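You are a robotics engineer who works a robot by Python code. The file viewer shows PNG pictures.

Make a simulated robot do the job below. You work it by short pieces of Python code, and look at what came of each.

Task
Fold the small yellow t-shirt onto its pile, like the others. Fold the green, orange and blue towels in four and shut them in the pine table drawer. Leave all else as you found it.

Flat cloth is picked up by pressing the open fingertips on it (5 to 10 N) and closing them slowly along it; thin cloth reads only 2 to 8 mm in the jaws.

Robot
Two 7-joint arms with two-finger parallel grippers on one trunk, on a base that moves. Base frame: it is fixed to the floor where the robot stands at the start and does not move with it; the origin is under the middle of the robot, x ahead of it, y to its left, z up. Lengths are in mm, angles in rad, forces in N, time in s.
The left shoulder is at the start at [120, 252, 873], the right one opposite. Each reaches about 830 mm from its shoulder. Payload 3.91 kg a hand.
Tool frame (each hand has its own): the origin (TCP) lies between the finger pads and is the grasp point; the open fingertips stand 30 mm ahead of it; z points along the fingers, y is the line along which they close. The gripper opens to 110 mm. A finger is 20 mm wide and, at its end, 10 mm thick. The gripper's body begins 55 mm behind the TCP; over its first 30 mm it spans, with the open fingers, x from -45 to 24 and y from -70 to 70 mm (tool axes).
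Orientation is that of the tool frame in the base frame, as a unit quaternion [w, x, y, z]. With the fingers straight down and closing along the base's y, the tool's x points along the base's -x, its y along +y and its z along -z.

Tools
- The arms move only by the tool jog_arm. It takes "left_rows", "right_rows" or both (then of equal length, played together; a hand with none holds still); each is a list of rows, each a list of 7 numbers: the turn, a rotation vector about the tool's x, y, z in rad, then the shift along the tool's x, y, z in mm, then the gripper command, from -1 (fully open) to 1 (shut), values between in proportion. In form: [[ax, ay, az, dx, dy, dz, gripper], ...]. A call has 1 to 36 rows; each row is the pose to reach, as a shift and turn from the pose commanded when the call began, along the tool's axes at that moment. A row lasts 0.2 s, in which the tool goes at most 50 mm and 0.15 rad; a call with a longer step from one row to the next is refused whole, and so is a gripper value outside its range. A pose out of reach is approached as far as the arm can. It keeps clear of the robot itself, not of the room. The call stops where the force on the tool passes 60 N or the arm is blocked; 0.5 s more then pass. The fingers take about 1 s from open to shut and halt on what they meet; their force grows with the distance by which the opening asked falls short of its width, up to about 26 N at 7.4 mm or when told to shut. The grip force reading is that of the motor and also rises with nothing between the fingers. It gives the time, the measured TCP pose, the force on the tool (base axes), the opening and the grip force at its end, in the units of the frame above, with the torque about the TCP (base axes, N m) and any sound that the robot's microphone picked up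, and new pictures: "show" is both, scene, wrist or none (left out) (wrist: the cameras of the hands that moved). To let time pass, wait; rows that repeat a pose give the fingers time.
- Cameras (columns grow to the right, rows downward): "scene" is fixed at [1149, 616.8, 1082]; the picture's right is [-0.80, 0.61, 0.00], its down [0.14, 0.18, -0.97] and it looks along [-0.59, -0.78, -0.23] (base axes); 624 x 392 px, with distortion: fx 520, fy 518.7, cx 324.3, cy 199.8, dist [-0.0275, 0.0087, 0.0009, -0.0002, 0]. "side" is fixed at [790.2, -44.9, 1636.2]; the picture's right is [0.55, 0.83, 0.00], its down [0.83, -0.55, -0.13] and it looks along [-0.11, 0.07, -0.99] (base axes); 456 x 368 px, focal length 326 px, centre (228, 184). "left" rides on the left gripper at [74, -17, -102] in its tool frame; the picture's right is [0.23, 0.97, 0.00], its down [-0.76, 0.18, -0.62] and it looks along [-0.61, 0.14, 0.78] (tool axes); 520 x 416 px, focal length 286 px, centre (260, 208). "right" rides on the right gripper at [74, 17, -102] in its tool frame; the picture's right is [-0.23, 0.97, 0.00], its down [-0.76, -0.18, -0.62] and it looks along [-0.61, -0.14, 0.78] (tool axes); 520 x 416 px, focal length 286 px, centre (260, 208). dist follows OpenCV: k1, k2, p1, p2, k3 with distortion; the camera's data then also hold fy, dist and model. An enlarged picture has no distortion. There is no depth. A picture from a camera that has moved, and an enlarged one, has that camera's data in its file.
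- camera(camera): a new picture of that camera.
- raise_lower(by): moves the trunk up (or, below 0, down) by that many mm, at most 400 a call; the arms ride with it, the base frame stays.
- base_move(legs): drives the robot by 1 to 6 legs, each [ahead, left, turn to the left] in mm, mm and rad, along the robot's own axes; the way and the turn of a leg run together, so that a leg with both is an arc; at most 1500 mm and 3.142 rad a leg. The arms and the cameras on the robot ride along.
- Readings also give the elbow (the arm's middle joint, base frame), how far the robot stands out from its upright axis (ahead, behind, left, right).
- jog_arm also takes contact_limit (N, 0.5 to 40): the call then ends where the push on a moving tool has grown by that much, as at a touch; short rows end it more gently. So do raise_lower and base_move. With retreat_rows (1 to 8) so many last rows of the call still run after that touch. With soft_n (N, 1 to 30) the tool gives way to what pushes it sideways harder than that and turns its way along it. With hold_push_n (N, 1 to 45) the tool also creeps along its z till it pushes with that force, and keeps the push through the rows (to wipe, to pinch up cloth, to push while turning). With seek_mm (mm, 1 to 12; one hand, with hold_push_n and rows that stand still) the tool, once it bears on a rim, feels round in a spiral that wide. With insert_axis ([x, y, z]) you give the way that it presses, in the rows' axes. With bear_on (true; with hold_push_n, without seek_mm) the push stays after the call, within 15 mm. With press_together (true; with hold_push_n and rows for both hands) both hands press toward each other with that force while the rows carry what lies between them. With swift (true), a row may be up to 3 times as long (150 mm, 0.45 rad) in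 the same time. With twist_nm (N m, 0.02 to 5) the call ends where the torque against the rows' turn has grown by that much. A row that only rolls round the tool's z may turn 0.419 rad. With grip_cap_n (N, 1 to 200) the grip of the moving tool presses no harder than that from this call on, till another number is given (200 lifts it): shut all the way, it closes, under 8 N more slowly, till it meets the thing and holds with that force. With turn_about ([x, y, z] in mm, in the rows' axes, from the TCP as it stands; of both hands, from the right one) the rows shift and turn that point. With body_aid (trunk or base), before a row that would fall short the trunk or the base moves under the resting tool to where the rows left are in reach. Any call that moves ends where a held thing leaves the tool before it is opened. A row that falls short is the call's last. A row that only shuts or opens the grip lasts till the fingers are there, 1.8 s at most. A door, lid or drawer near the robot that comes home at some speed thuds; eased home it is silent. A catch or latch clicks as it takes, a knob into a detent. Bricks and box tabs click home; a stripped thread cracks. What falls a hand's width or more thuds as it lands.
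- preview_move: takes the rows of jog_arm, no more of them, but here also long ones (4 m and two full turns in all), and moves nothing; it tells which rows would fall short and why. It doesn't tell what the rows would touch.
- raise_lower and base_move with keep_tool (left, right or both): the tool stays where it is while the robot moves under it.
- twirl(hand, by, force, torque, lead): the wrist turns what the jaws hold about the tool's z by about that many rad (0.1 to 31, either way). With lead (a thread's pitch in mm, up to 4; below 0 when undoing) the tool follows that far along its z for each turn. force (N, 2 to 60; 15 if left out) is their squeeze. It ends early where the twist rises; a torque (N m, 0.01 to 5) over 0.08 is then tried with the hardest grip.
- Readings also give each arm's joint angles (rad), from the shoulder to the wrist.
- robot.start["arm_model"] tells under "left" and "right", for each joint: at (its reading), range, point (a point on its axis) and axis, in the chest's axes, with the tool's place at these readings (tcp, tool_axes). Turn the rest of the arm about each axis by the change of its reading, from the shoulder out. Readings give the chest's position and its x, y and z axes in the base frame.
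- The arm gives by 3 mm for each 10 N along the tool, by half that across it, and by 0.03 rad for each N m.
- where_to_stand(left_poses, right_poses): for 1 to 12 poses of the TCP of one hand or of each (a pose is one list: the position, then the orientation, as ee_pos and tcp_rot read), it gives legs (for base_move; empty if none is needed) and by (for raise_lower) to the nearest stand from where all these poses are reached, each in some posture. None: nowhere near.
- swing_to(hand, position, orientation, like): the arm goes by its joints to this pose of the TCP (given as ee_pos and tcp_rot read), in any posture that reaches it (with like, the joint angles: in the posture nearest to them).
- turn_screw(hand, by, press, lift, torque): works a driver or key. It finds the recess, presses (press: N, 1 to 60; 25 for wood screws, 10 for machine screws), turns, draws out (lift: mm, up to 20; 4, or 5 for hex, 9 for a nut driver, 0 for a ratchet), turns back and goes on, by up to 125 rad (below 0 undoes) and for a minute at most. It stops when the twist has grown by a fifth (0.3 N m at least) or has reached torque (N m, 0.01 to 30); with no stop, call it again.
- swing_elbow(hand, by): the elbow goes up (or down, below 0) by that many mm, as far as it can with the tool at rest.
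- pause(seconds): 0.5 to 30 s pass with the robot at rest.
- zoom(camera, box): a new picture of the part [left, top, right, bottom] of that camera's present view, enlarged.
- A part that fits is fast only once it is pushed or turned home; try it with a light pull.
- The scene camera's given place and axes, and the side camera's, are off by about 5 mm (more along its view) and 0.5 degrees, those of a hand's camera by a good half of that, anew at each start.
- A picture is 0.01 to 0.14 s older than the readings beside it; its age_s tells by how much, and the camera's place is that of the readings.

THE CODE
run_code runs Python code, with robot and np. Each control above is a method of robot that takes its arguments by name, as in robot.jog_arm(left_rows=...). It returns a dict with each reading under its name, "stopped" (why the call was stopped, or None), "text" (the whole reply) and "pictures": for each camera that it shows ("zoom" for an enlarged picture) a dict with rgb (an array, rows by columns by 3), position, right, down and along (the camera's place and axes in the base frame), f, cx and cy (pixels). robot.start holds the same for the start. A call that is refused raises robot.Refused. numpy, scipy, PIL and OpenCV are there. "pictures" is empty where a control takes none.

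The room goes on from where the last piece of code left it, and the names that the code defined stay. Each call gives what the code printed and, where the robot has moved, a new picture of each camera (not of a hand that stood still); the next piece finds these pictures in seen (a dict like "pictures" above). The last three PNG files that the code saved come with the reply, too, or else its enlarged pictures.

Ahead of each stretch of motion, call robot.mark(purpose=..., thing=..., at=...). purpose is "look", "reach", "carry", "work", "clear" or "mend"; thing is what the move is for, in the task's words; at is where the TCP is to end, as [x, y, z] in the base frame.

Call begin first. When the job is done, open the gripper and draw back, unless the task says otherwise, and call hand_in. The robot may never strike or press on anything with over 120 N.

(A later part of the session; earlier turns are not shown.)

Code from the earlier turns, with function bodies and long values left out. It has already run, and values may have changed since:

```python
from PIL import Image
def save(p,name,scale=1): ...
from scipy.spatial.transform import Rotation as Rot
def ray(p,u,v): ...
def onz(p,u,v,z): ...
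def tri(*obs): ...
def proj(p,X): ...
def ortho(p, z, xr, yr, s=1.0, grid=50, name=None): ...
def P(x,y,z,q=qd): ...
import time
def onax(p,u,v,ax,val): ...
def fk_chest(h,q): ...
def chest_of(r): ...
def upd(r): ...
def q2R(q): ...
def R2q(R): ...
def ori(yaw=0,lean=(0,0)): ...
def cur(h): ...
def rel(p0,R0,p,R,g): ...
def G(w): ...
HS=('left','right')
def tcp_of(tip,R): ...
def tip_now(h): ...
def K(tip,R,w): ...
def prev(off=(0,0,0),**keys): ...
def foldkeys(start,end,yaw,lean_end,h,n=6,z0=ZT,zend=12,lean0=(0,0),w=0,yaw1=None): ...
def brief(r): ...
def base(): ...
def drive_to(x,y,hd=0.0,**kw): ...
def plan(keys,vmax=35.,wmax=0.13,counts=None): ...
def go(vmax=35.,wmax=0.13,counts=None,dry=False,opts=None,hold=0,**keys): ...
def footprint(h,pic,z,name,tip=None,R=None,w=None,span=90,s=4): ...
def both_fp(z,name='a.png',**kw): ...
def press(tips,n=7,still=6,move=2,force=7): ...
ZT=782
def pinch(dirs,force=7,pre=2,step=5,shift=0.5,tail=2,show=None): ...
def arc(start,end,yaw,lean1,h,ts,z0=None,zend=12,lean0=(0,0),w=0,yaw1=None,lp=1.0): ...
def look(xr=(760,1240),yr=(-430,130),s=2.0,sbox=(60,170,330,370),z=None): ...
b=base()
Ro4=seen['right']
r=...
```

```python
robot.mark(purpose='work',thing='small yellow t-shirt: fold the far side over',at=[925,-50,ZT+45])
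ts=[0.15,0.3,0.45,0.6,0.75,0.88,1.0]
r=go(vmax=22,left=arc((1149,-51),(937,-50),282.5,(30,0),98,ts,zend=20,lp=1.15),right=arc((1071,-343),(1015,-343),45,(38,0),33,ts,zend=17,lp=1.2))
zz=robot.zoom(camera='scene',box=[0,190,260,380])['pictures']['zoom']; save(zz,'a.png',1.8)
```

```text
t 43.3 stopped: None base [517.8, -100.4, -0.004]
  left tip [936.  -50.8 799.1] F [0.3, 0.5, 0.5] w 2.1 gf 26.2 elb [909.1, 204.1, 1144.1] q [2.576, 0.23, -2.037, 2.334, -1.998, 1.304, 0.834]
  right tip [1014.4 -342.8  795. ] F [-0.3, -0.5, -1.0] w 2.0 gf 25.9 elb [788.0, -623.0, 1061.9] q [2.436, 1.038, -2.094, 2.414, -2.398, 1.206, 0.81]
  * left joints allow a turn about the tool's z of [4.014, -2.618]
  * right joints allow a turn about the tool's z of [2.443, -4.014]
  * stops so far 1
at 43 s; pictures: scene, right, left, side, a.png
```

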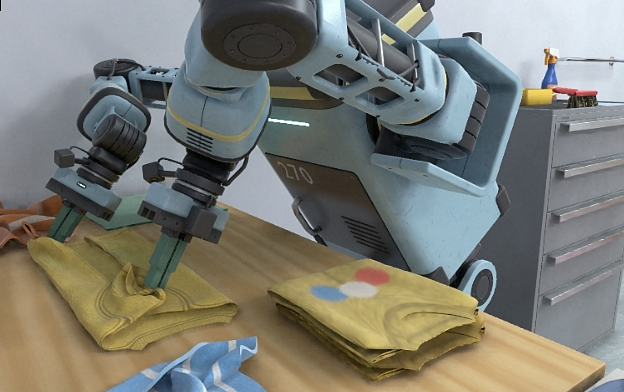

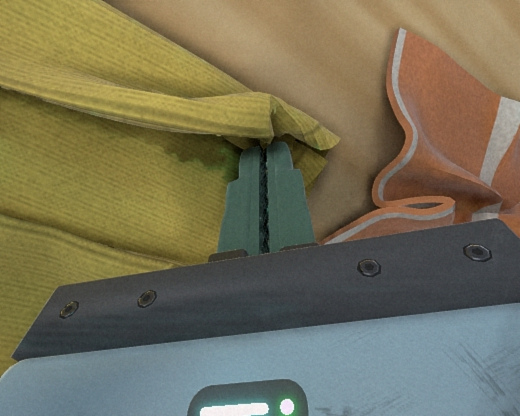

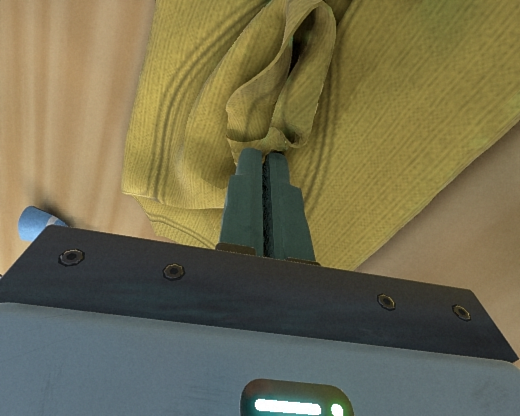

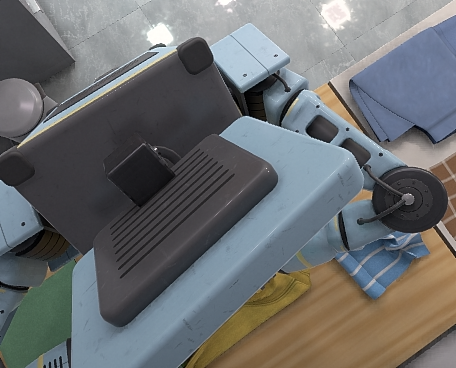

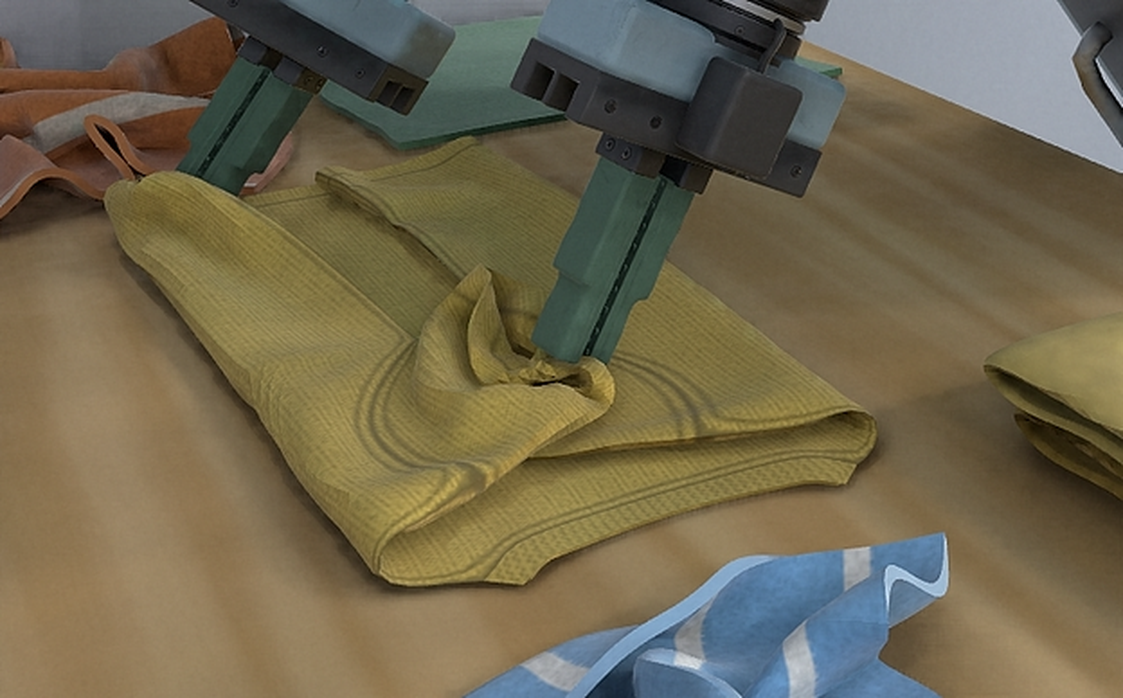

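```python
a=ortho(seen['left'],ZT+8,(840,1100),(-200,110),2.2); b_=ortho(seen['right'],ZT+8,(840,1100),(-420,-150),2.2)
Image.fromarray(np.hstack([a,b_])).save('a.png')
ortho(seen['side'],ZT+6,(840,1100),(-420,110),2.2,name='b.png');
```

```text
at 43 s; pictures: a.png, b.png
```

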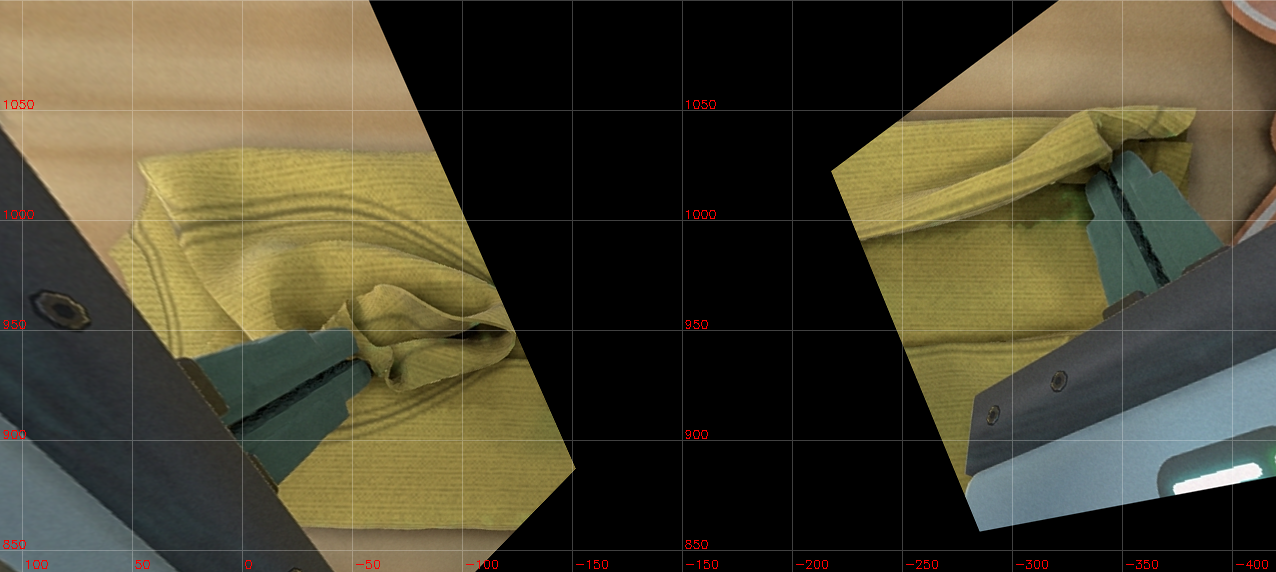

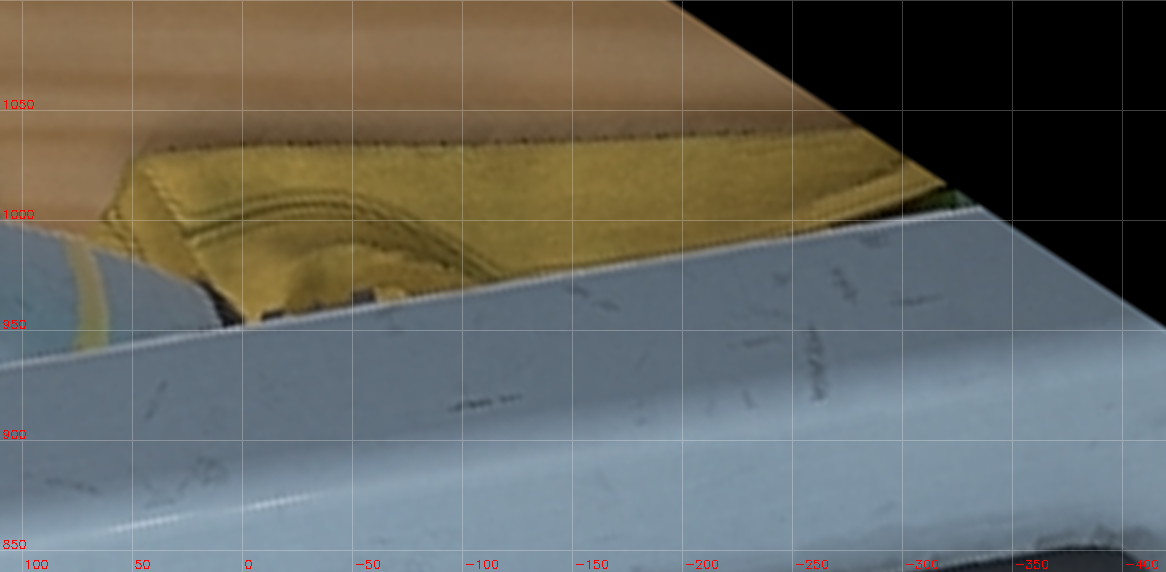

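```python
robot.mark(purpose='work',thing='small yellow t-shirt: let go and smooth the far flap',at=[865,-50,ZT+90])
r=go(counts=[2,5,4,3,3],
 left=[K([930,-50,ZT+21],ori(282.5,(20,0)),0),K([932,-50,ZT+19],ori(282.5,(-5,0)),22),K([895,-50,ZT+17],ori(282.5,(-15,0)),22),K([868,-50,ZT+19],ori(282.5,(-15,0)),22),K([862,-55,ZT+85],ori(282.5,(-5,0)),30)],
 right=[K([1004,-343,ZT+18],ori(45,(28,0)),0),K([1003,-343,ZT+14],ori(45,(0,0)),22),K([975,-350,ZT+12],ori(45,(-12,0)),22),K([950,-358,ZT+17],ori(45,(-12,0)),22),K([945,-350,ZT+85],ori(45,(-5,0)),30)])
zz=robot.zoom(camera='scene',box=[0,190,260,380])['pictures']['zoom']; save(zz,'a.png',1.8)
```

```text
t 47.3 stopped: None base [517.8, -100.4, -0.004]
  left tip [862.  -54.5 867.5] F [0.1, 0.2, 0.1] w 29.8 gf 0.1 elb [894.1, 244.9, 1159.2] q [2.613, 0.363, -1.792, 2.162, -1.161, 1.295, 0.335]
  right tip [ 944.9 -349.1  867.9] F [0.3, -0.1, -0.1] w 30.0 gf 0.0 elb [795.0, -604.8, 1117.1] q [2.651, 0.955, -1.953, 2.11, -1.25, 1.496, 0.293]
  * left joints allow a turn about the tool's z of [3.491, -2.793]
  * right joints allow a turn about the tool's z of [2.793, -3.316]
  * stops so far 1
at 47 s; pictures: scene, right, left, side, a.png
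```

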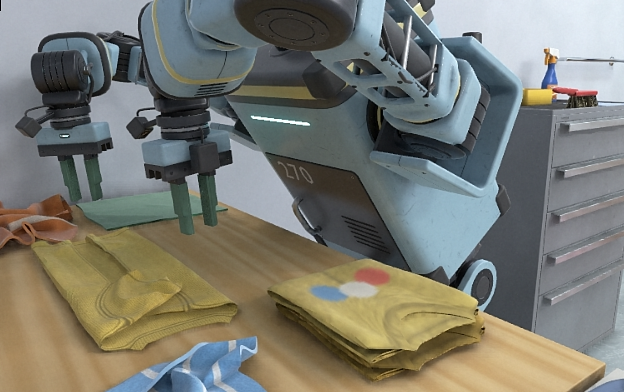

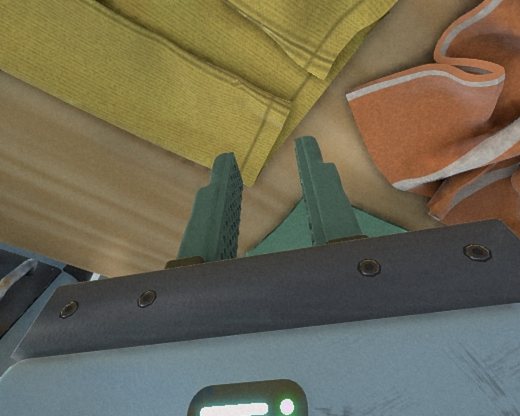

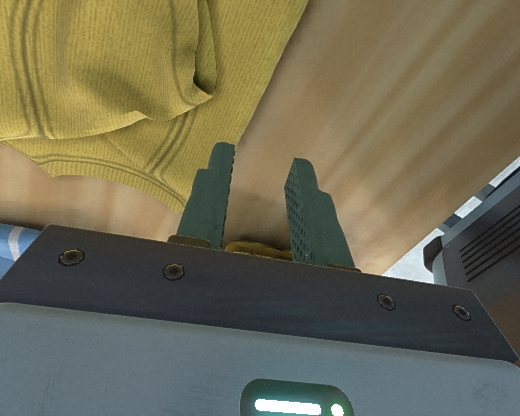

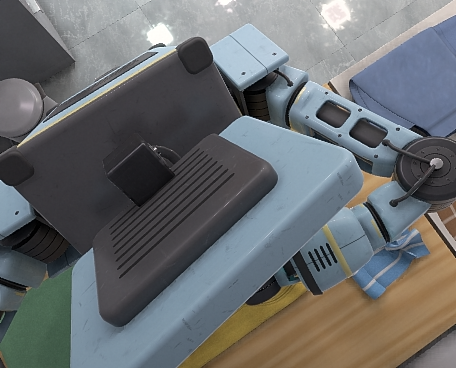

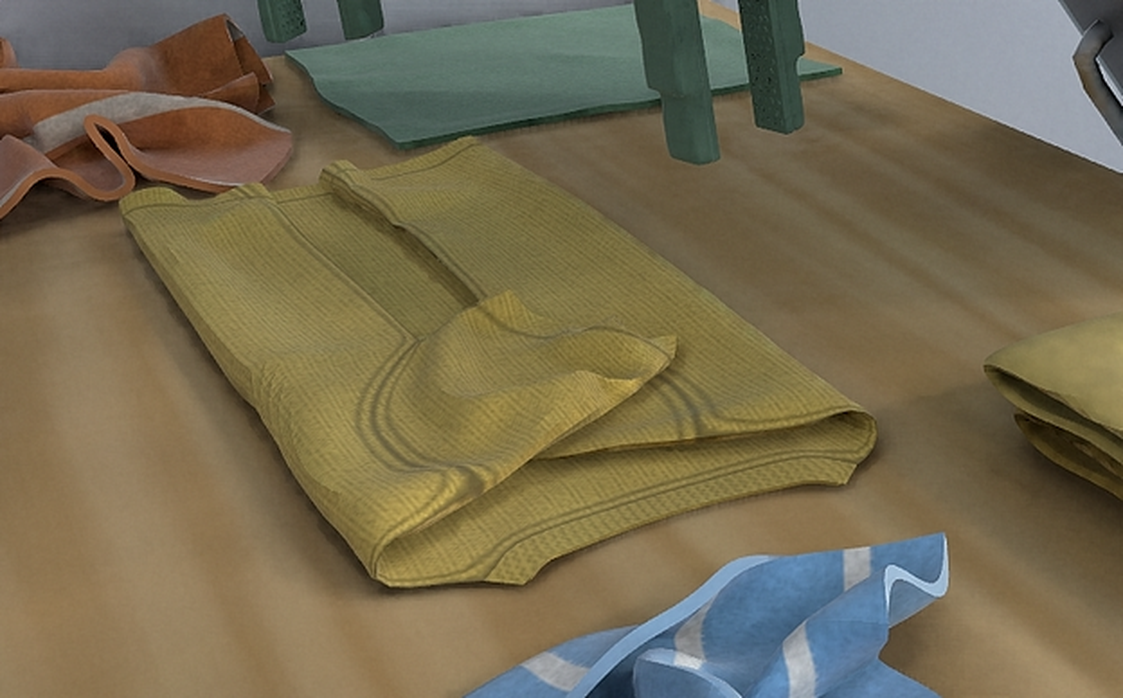

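```python
ortho(seen['right'],ZT+8,(820,1080),(-420,-200),3,name='a.png')
b=base()
def hf(off):
    ts=[0.2,0.4,0.6,0.8,1.0]
    Lk=[K([880,-200,ZT+110],ori(215,(5,0)),40),K([888,-345,ZT+40],ori(180,(6,0)),40),K([888,-345,ZT],ori(180,(6,0)),40)]+arc((888,-327),(880,20),180,(6,-20),140,ts,zend=25,lean0=(6,0))+[K([880,65,ZT+20],ori(180,(6,10)),22)]
    Rk=[K([1010,-350,ZT+90],ori(15,(-5,0)),40),K([1018,-348,ZT+40],ori(0,(-6,0)),40),K([1018,-348,ZT],ori(0,(-6,0)),40)]+arc((1018,-330),(1010,17),0,(-6,-20),140,ts,zend=25,lean0=(-6,0))+[K([1010,62,ZT+20],ori(0,(-6,10)),22)]
    return prev(off,left=Lk,right=Rk)
for bx in (517,480,450,430): print(bx,hf((bx-b[0],0,0)))
```

```text
517 left hand would fall short: row 2, 3, 4 (row 2: the arm would meet the robot's body; short by 97.0 mm and 0.367 rad; another posture of the arm reaches the last pose; with body_aid the robot looks for a place from which the rows are in reach)
right hand would fall short: row 7, 8, 9 (row 7: the arm would meet the robot's body; short by 21.0 mm and 0.017 rad; another posture of the arm reaches the last pose; with body_aid the robot looks for a place from which the rows are in reach)
480 left hand would fall short: row 2, 3, 4 (row 2: the arm would meet the robot's body; short by 97.0 mm and 0.367 rad; another posture of the arm reaches the last pose; with body_aid the robot looks for a place from which the rows are in reach)
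right hand would fall short: row 7, 8, 9 (row 7: the arm would meet the robot's body; short by 34.0 mm and 0.017 rad; another posture of the arm reaches the last pose; with body_aid the robot looks for a place from which the rows are in reach)
450 left hand would fall short: row 2, 3, 4 (row 2: the arm would meet the robot's body; short by 97.0 mm and 0.367 rad; another posture of the arm reaches the last pose; with body_aid the robot looks for a place from which the rows are in reach)
right hand would fall short: row 7, 8, 9 (row 7: the arm would meet the robot's body; short by 56.0 mm and 0.035 rad; no clear posture reaches the last pose from here; it does with the base 100.0 mm ahead and 0.0 to the left; it does with the tool turned by [0.262, 0.0, -0.035] rad about the base axes; with body_aid the robot looks for a place from which the rows are in reach)
430 left hand would fall short: row 2, 3, 4 (row 2: the arm would meet the robot's body; short by 97.0 mm and 0.367 rad; another posture of the arm reaches the last pose; with body_aid the robot looks for a place from which the rows are in reach)
right hand would fall short: row 7, 8, 9 (row 7: the arm would meet the robot's body; short by 78.0 mm and 0.052 rad; no clear posture reaches the last pose from here; it does with the base 100.0 mm ahead and 0.0 to the left; it does with the tool turned by [0.175, -0.175, -0.052] rad about the base axes; with body_aid the robot looks for a place from which the rows are in reach)
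at 47 s; pictures: scene, side, a.png
```

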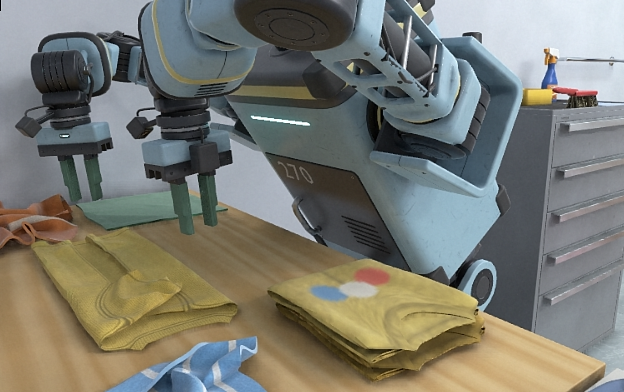

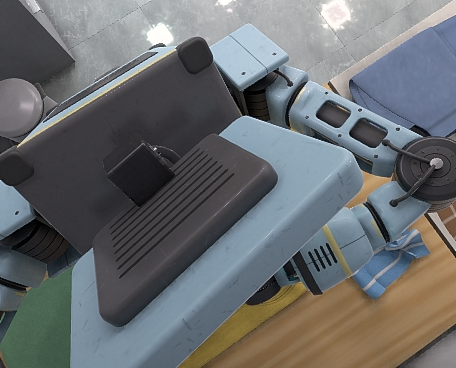

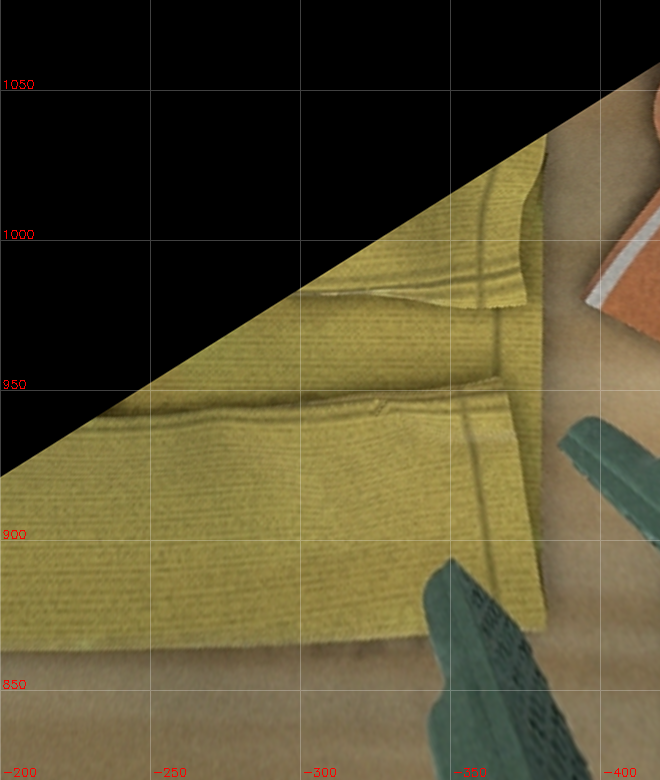

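```python
def prevB(B,**keys):
    b=base(); Rz=Rot.from_rotvec([0,0,b[2]-B[2]]); kw={}
    for h,ks in keys.items():
        p0,R0=cur(h); rows=[]
        for k in ks:
            p=Rz.apply(k[0]-np.array([B[0],B[1],0]))+np.array([b[0],b[1],0])
            rows.append(rel(p0,R0,p,Rz*k[1],-1))
        kw[h+'_rows']=rows
    t=robot.preview_move(**kw)['text']
    import re
    return ' | '.join(re.sub(r'(; (another|no clear|the last pose|with body).*)','',l) for l in t.split('\n'))
def hf(B,a,c,e=15):
    ts=[0.2,0.4,0.6,0.8,1.0]
    Lk=[K([880,-150,ZT+110],ori(230,(a,0)),40),K([888,-345,ZT+40],ori(180,(a,0)),40),K([888,-345,ZT],ori(180,(a,0)),40)]+arc((888,-327),(880,20),180,(a,-e-10),130,ts,zend=25,lean0=(a,0))+[K([880,65,ZT+20],ori(180,(a,0)),22)]
    Rk=[K([1018,-380,ZT+90],ori(15,(-c,0)),40),K([1022,-348,ZT+40],ori(0,(-c,0)),40),K([1022,-348,ZT],ori(0,(-c,0)),40)]+arc((1022,-330),(1012,17),0,(-c,-e+15),130,ts,zend=25,lean0=(-c,0))+[K([1012,62,ZT+20],ori(0,(-c,15)),22)]
    return prevB(B,left=Lk,right=Rk)
t0=time.time()
for B in ((517,-100,0),(470,-100,0),(490,-100,0.25)):
    for a,c in ((10,10),(20,5),(20,15),(30,5)):
        print(B,a,c,hf(B,a,c))
print(time.time()-t0)
```

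```text
(517, -100, 0) 10 10 left hand would fall short: row 2, 3, 4, 8, 9 (row 2: the arm would meet the robot's body; short by 104.0 mm and 0.436 rad
(517, -100, 0) 20 5 left hand would fall short: row 2, 3, 4, 7, 8, 9 (row 2: the arm would meet the robot's body; short by 115.0 mm and 0.489 rad
(517, -100, 0) 20 15 left hand would fall short: row 2, 3, 4, 7, 8, 9 (row 2: the arm would meet the robot's body; short by 115.0 mm and 0.489 rad
(517, -100, 0) 30 5 left hand would fall short: row 1, 2, 3, 4, 5, 6, 7, 8, 9 (row 1: the arm would meet the robot's body; short by 13.0 mm and 0.14 rad
(470, -100, 0) 10 10 left hand would fall short: row 2, 3, 4 (row 2: the arm would meet the robot's body; short by 92.0 mm and 0.401 rad | right hand would fall short: row 8, 9 (row 8: the arm would meet the robot's body; short by 18.0 mm and 0.0 rad
(470, -100, 0) 20 5 left hand would fall short: row 2, 3, 4 (row 2: the arm would meet the robot's body; short by 104.0 mm and 0.436 rad
(470, -100, 0) 20 15 left hand would fall short: row 2, 3, 4 (row 2: the arm would meet the robot's body; short by 104.0 mm and 0.436 rad | right hand would fall short: row 8, 9 (row 8: the arm would meet the robot's body; short by 69.0 mm and 0.0 rad
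(470, -100, 0) 30 5 left hand would fall short: row 2, 3, 4, 7, 8, 9 (row 2: the arm would meet the robot's body; short by 114.0 mm and 0.471 rad
(490, -100, 0.25) 10 10 left hand would fall short: row 2, 3, 4, 5 (row 2: the arm would meet the robot's body; short by 196.0 mm and 0.838 rad
(490, -100, 0.25) 20 5 left hand would fall short: row 2, 3, 4, 5 (row 2: the arm would meet the robot's body; short by 207.0 mm and 0.873 rad
(490, -100, 0.25) 20 15 left hand would fall short: row 2, 3, 4, 5 (row 2: the arm would meet the robot's body; short by 207.0 mm and 0.873 rad
(490, -100, 0.25) 30 5 left hand would fall short: row 1, 2, 3, 4, 5, 6 (row 1: the arm would meet the robot's body; short by 18.0 mm and 0.122 rad
5.038613557815552
at 47 s; pictures: scene, side
```

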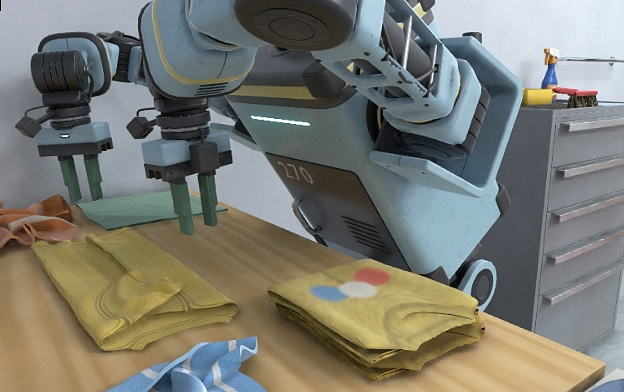

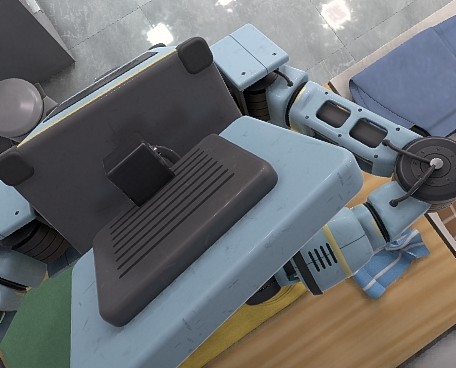

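```python
def hfA(B,a,c):
    Lk=[K([880,-200,ZT+110],ori(215,(a,0)),40),K([888,-348,ZT+40],ori(180,(a,0)),40),K([888,-348,ZT],ori(180,(a,0)),40)]+arc((888,-330),(880,20),180,(a,0),130,[0.2,0.35,0.5],zend=25,lean0=(a,0))
    Rk=[K([1018,-420,ZT+90],ori(15,(-c,0)),40),K([1022,-350,ZT+40],ori(0,(-c,0)),40),K([1022,-350,ZT],ori(0,(-c,0)),40)]+arc((1022,-332),(1012,17),0,(-c,0),130,[0.2,0.35,0.5],zend=25,lean0=(-c,0))
    return prevB(B,left=Lk,right=Rk)
def hfB(B,a,c):
    ts=[0.5,0.7,0.85,1.0]
    Lk=[K([880,-100,ZT+110],ori(215,(a,0)),40)]+arc((888,-330),(880,20),180,(a,-15),130,ts,zend=25,lean0=(a,0))+[K([880,65,ZT+20],ori(180,(a,-10)),22)]
    Rk=[K([1018,-300,ZT+90],ori(15,(-c,0)),40)]+arc((1022,-332),(1012,17),0,(-c,-15),130,ts,zend=25,lean0=(-c,0))+[K([1012,62,ZT+20],ori(0,(-c,-10)),22)]
    return prevB(B,left=Lk,right=Rk)
for B in ((490,-100,-0.25),(490,-100,-0.35),(470,-100,-0.35),(470,-100,-0.45),(510,-140,-0.25)):
    for a,c in ((0,0),(6,6),(10,10)): print('A',B,a,c,hfA(B,a,c))
for B in ((490,-100,0.15),(490,-100,0.3),(470,0,0),(480,-30,0.1)):
    for a,c in ((6,6),(10,10)): print('B',B,a,c,hfB(B,a,c))
```

```text
A (490, -100, -0.25) 0 0 every row is in reach
A (490, -100, -0.25) 6 6 every row is in reach
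A (490, -100, -0.25) 10 10 every row is in reach
A (490, -100, -0.35) 0 0 every row is in reach
A (490, -100, -0.35) 6 6 right hand would fall short: row 6 (row 6: the arm would meet the robot's body; short by 30.0 mm and 0.0 rad
A (490, -100, -0.35) 10 10 right hand would fall short: row 6 (row 6: the arm would meet the robot's body; short by 41.0 mm and 0.0 rad
A (470, -100, -0.35) 0 0 left hand would fall short: row 2, 3 (row 2: the arm would meet the other arm; short by 16.0 mm and 0.052 rad | right hand would fall short: row 2, 3, 4, 5, 6 (row 2: the arm would meet the other arm; short by 8.0 mm and 0.017 rad
A (470, -100, -0.35) 6 6 right hand would fall short: row 6 (row 6: the arm would meet the robot's body; short by 51.0 mm and 0.0 rad
A (470, -100, -0.35) 10 10 right hand would fall short: row 6 (row 6: the arm would meet the robot's body; short by 71.0 mm and 0.0 rad
A (470, -100, -0.45) 0 0 left hand would fall short: row 2, 3 (row 2: the arm would meet the other arm; short by 29.0 mm and 0.105 rad | right hand would fall short: row 2, 3, 6 (row 2: the arm would meet the other arm; short by 9.0 mm and 0.035 rad
A (470, -100, -0.45) 6 6 left hand would fall short: row 2, 4 (row 2: the arm would meet the other arm; short by 15.0 mm and 0.052 rad | right hand would fall short: row 2, 3, 4, 5, 6 (row 2: the arm would meet the other arm; short by 9.0 mm and 0.035 rad
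A (470, -100, -0.45) 10 10 left hand would fall short: row 2 (row 2: the arm would meet the other arm; short by 7.0 mm and 0.017 rad | right hand would fall short: row 4, 5, 6 (row 4: the arm would meet the robot's body; short by 45.0 mm and 0.0 rad
A (510, -140, -0.25) 0 0 every row is in reach
A (510, -140, -0.25) 6 6 every row is in reach
A (510, -140, -0.25) 10 10 every row is in reach
B (490, -100, 0.15) 6 6 every row is in reach
B (490, -100, 0.15) 10 10 right hand would fall short: row 6 (row 6: the arm would meet the robot's body; short by 11.0 mm and 0.017 rad
B (490, -100, 0.3) 6 6 every row is in reach
B (490, -100, 0.3) 10 10 every row is in reach
B (470, 0, 0) 6 6 every row is in reach
B (470, 0, 0) 10 10 every row is in reach
B (480, -30, 0.1) 6 6 every row is in reach
B (480, -30, 0.1) 10 10 every row is in reach
at 47 s; pictures: scene, side
```

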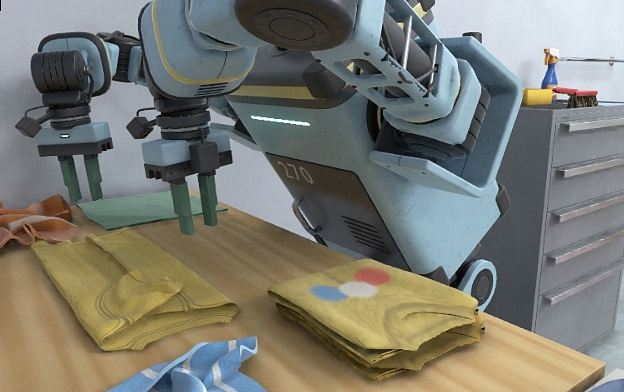

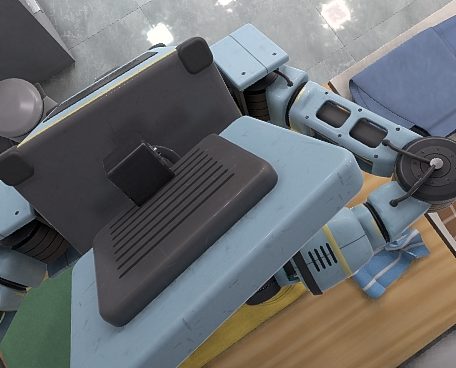

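```python
robot.mark(purpose='reach',thing='small yellow t-shirt: hem corners',at=[890,-350,ZT+60])
r=drive_to(497,-103,-0.25,keep_tool='right')
if not r['stopped']:
    r=go(wmax=0.145,left=[K([878,-270,ZT+80],ori(205,(2,0)),40),K([890,-350,ZT+35],ori(180,(2,0)),40)],right=[K([1020,-352,ZT+75],ori(5,(-2,0)),40),K([1020,-352,ZT+35],ori(0,(-2,0)),40)])
```

```text
t 49.9 stopped: None base [499.1, -95.8, -0.247]
  left tip [ 841.2 -139.4  867.1] F [0.2, -0.2, 0.1] w 29.8 gf 0.0 elb [945.1, 143.1, 1158.1] q [2.615, 0.363, -1.791, 2.162, -1.157, 1.297, 0.333]
  right tip [ 944.9 -349.   867.4] F [0.0, 0.0, 0.1] w 30.0 gf 0.1 elb [755.1, -572.0, 1127.1] q [2.545, 0.534, -1.874, 1.768, -1.208, 1.468, 0.122]
  * stops so far 1
t 52.7 stopped: None base [499.1, -95.9, -0.247]
  left tip [ 889.3 -349.6  817. ] F [0.2, -0.2, 0.1] w 40.7 gf 0.2 elb [920.0, -46.8, 1075.2] q [2.339, -0.213, -1.721, 1.361, -1.401, 1.436, -1.344]
  right tip [1019.7 -352.2  817.7] F [0.0, 0.1, 0.2] w 40.0 gf 0.0 elb [790.1, -535.2, 1107.0] q [2.463, 0.387, -1.979, 1.48, -1.236, 1.344, 0.742]
  * left joints allow a turn about the tool's z of [1.571, -0.524]
  * right joints allow a turn about the tool's z of [2.443, -3.665]
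  * stops so far 1
at 53 s; pictures: scene, right, left, side
```

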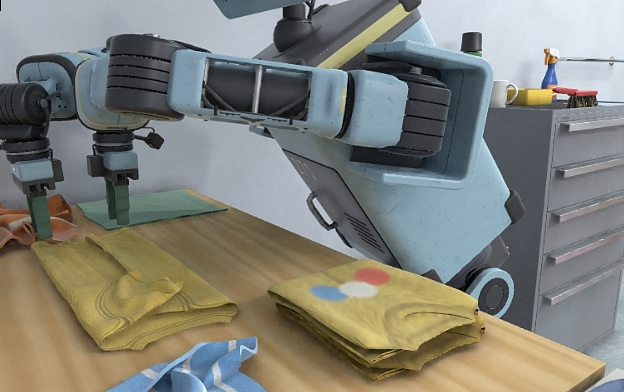

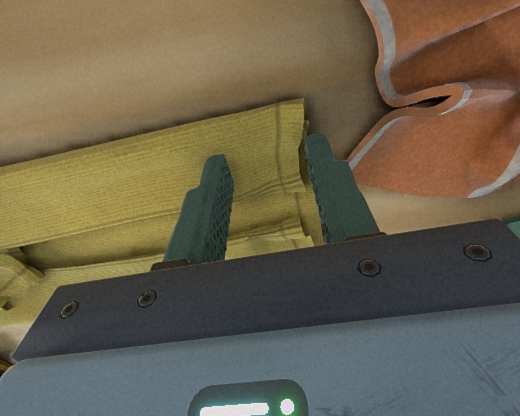

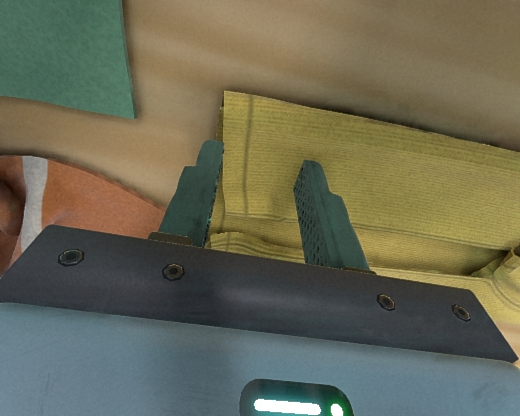

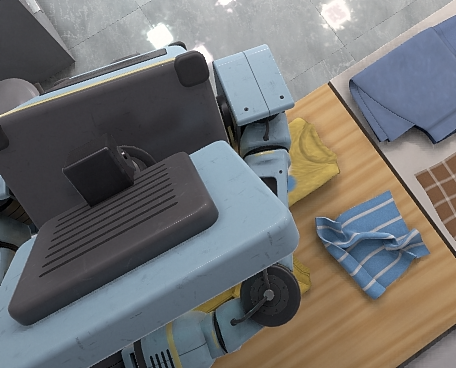

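```python
both_fp(ZT+8)
```

```text
Traceback (most recent call last):
  File "code34", line 1, in <module>
    both_fp(ZT+8)
    ~~~~~~~^^^^^^
  File "code15", line 15, in both_fp
    Image.fromarray(np.hstack([footprint(h,seen[h],z,None,**kw) for h in HS])).save(name)
                    ~~~~~~~~~^^^^^^^^^^^^^^^^^^^^^^^^^^^^^^^^^^^^^^^^^^^^^^^^
ValueError: all the input array dimensions except for the concatenation axis must match exactly, but along dimension 0, the array at index 0 has size 720 and the array at index 1 has size 719
at 53 s; pictures: none, as the robot has not moved
```

```python
def hcat(ims):
    H=min(i.shape[0] for i in ims); return np.hstack([i[:H] for i in ims])
def both_fp(z,name='a.png',pics=None,**kw):
    pics=pics or seen
    Image.fromarray(hcat([footprint(h,pics[h],z,None,**kw) for h in HS])).save(name)
both_fp(ZT+8)
```

```text
at 53 s; pictures: a.png
```

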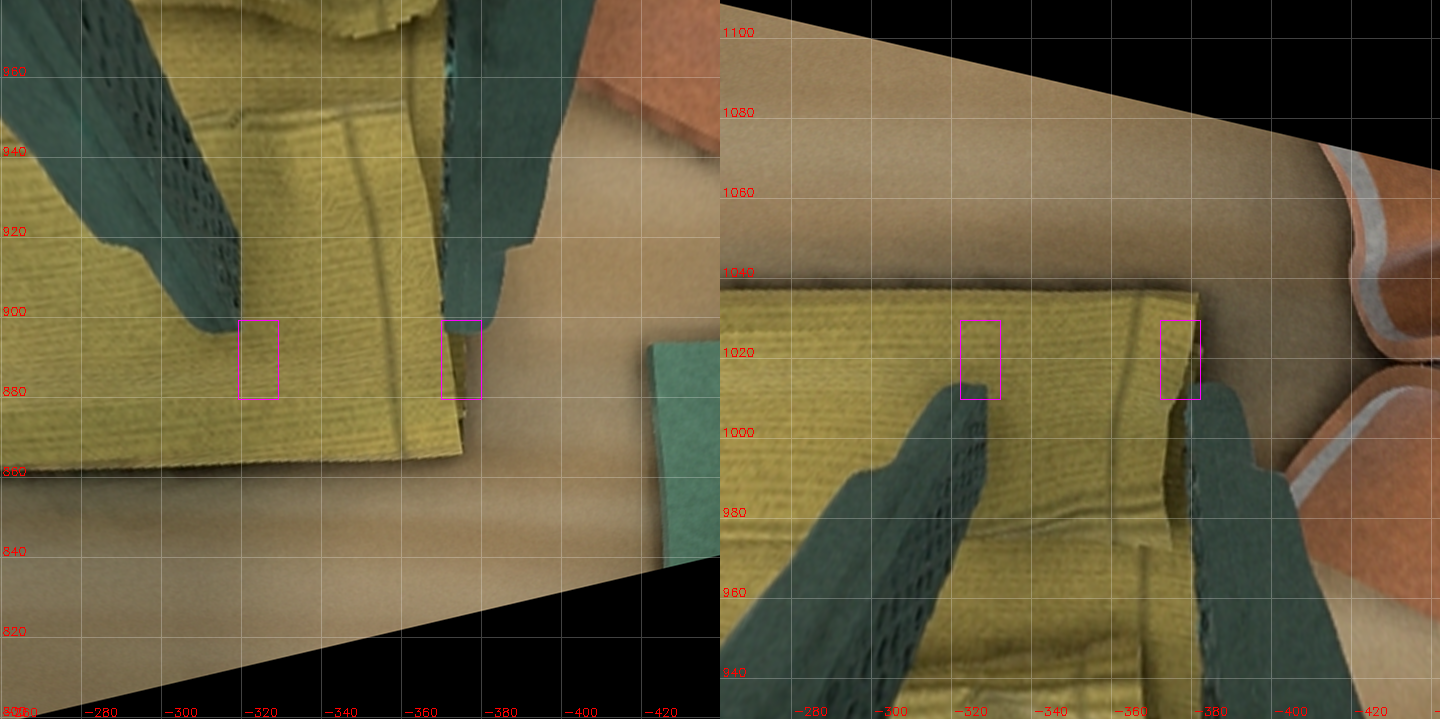

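```python
r=go(counts=[3],left=[K([885,-343,ZT+5],ori(180,(2,0)),40)],right=[K([1019,-349,ZT+5],ori(0,(-2,0)),40)])
if r and not r['stopped']:
    robot.mark(purpose='work',thing='small yellow t-shirt: pinch the hem corners',at=[885,-325,ZT+32])
    r=pinch({'left':(0,1),'right':(0,1)},pre=4,force=8)
    zz=robot.zoom(camera='scene',box=[0,190,160,290])['pictures']['zoom']; save(zz,'a.png',1.8)
```

```text
t 53.8 stopped: None base [499.1, -95.9, -0.247]
  left tip [ 885.7 -342.9  787.3] F [0.2, 0.0, 0.7] w 37.7 gf 0.0 elb [925.1, -40.8, 1060.0] q [2.295, -0.192, -1.759, 1.408, -1.445, 1.384, -1.311]
  right tip [1019.2 -349.   787.1] F [0.1, 0.0, 1.7] w 40.0 gf 0.0 elb [794.0, -534.9, 1091.9] q [2.417, 0.384, -1.998, 1.496, -1.285, 1.283, 0.766]
  * left joints allow a turn about the tool's z of [1.571, -2.094]
  * right joints allow a turn about the tool's z of [2.443, -3.665]
  * stops so far 1
t 61.6 stopped: None base [499.1, -95.9, -0.247]
  left tip [ 885.  -327.2  784.7] F [0.4, -2.5, 8.0] w 8.4 gf 11.5 elb [934.1, -26.8, 1061.2] q [2.295, -0.141, -1.766, 1.489, -1.461, 1.37, -1.283]
  right tip [1019.1 -331.4  785.5] F [0.1, -2.4, 8.2] w 7.7 gf 12.5 elb [801.0, -522.8, 1089.9] q [2.409, 0.344, -1.991, 1.484, -1.286, 1.288, 0.801]
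  * left_mean force [0.31, -2.44, 7.98]
  * right_mean force [0.13, -2.45, 8.02]
  * left joints allow a turn about the tool's z of [1.571, -3.491]
  * right joints allow a turn about the tool's z of [2.443, -3.84]
  * stops so far 1
at 62 s; pictures: scene, right, left, side, a.png
```

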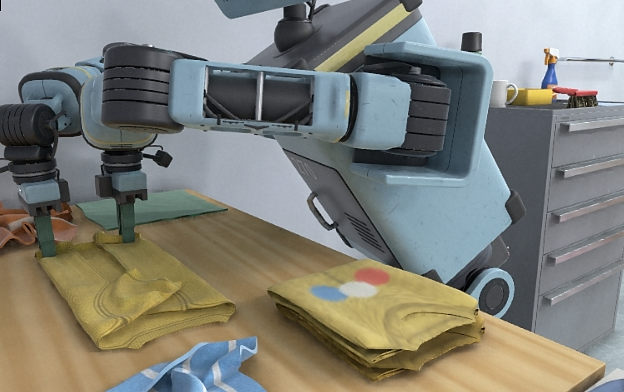

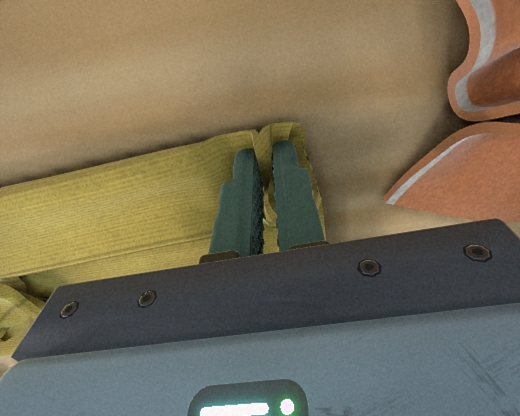

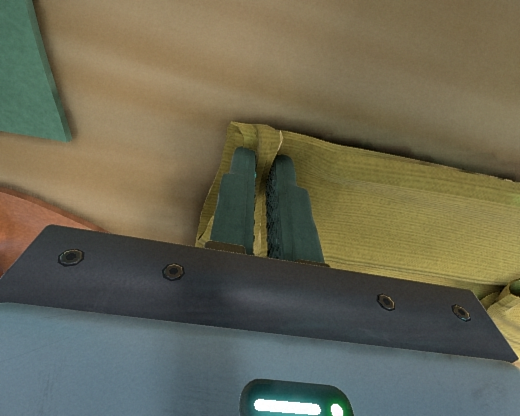

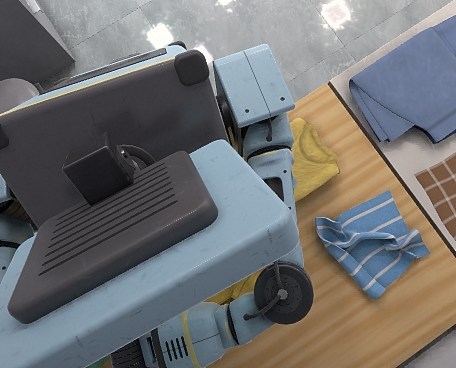

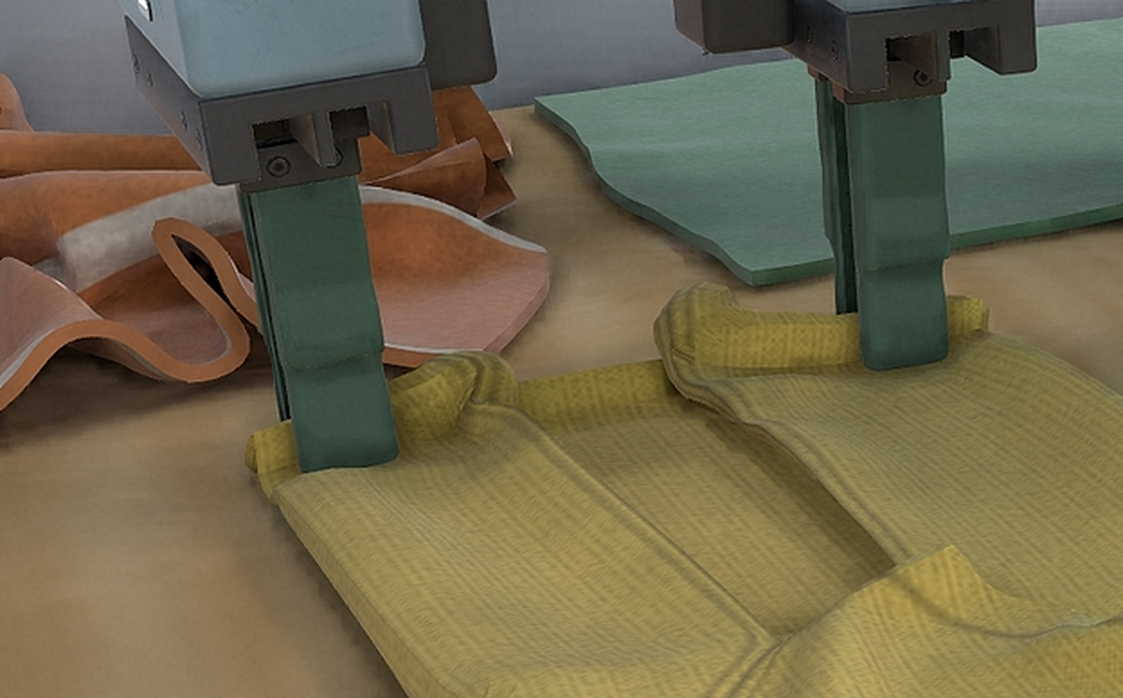

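```python
robot.mark(purpose='work',thing='small yellow t-shirt: fold the hem up to the shoulders',at=[881,-180,ZT+165])
ts=[0.1,0.22,0.35,0.47]
r=go(vmax=22,left=arc((885,-327),(877,-2),180,(3,-10),125,ts,z0=ZT+4,zend=22,lean0=(2,0)),right=arc((1019,-331),(1011,-6),0,(-3,-10),125,ts,z0=ZT+4,zend=22,lean0=(-2,0)))
zz=robot.zoom(camera='scene',box=[0,130,300,380])['pictures']['zoom']; save(zz,'a.png',1.8)
```

```text
t 64.3 stopped: None base [499.1, -95.8, -0.247]
  left tip [ 882.2 -178.4  917.7] F [0.4, -0.2, -0.3] w 7.8 gf 10.0 elb [955.0, 135.0, 1134.1] q [2.512, 0.351, -1.552, 2.039, -1.295, 1.494, -1.206]
  right tip [1014.5 -184.4  918.5] F [-0.2, -0.4, 0.1] w 7.6 gf 11.9 elb [820.9, -400.9, 1154.9] q [2.597, -0.024, -1.834, 1.244, -1.086, 1.55, 0.937]
  * left joints allow a turn about the tool's z of [1.745, -4.363]
  * right joints allow a turn about the tool's z of [2.269, -4.014]
  * stops so far 1
at 64 s; pictures: scene, right, left, side, a.png
```

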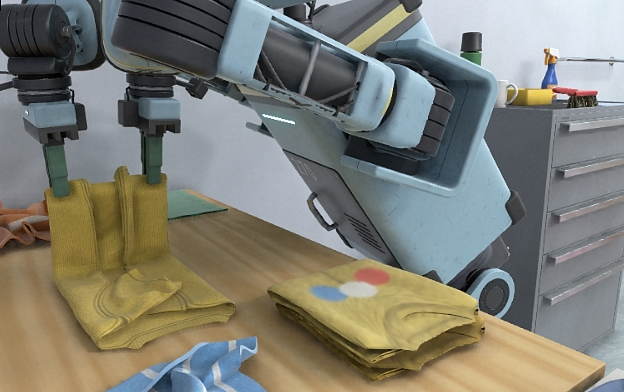

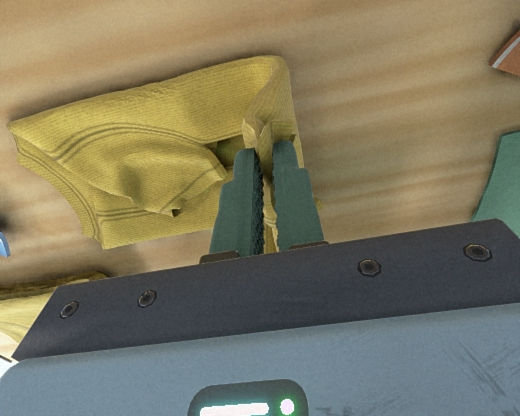

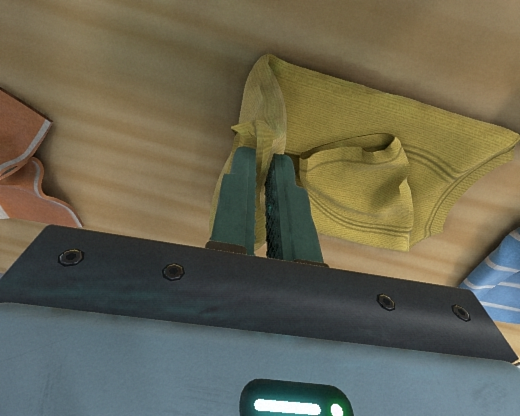

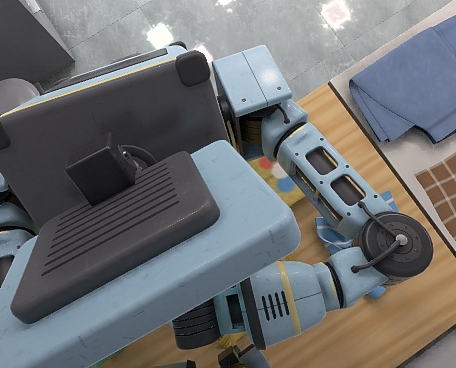

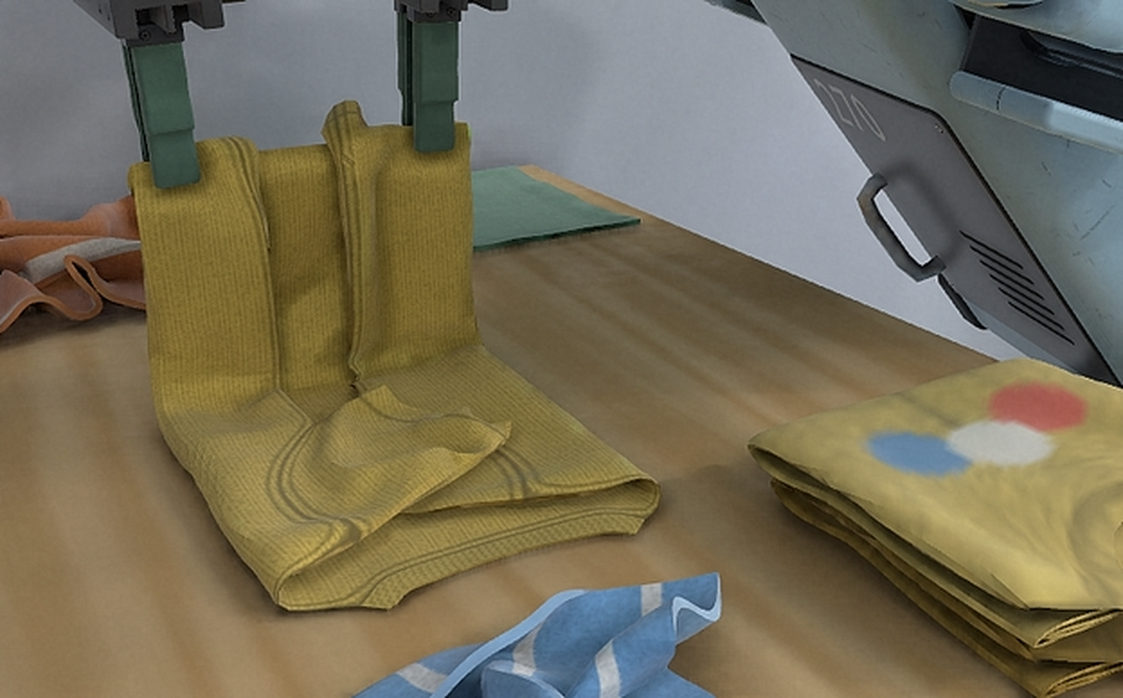

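```python
a=ortho(seen['left'],ZT+8,(820,1080),(-200,110),2.3); b_=ortho(seen['right'],ZT+8,(820,1080),(-200,110),2.3)
Image.fromarray(hcat([a,b_])).save('a.png')
r=drive_to(485,-30,0.08,keep_tool='both')
```

```text
t 67.4 stopped: None base [478.5, -46.7, 0.014]
  left tip [ 881.4 -180.1  917.4] F [0.2, 0.1, -0.4] w 7.8 gf 9.6 elb [870.1, 145.0, 1126.0] q [2.477, -0.113, -1.534, 1.555, -1.319, 1.504, -1.487]
  right tip [1014.3 -186.4  918.9] F [0.0, -0.3, 0.2] w 7.6 gf 10.9 elb [844.0, -419.2, 1164.0] q [2.667, 0.475, -1.939, 1.6, -1.131, 1.529, 1.03]
  * stops so far 1
  * cut short leg 1
at 67 s; pictures: scene, side, a.png
```

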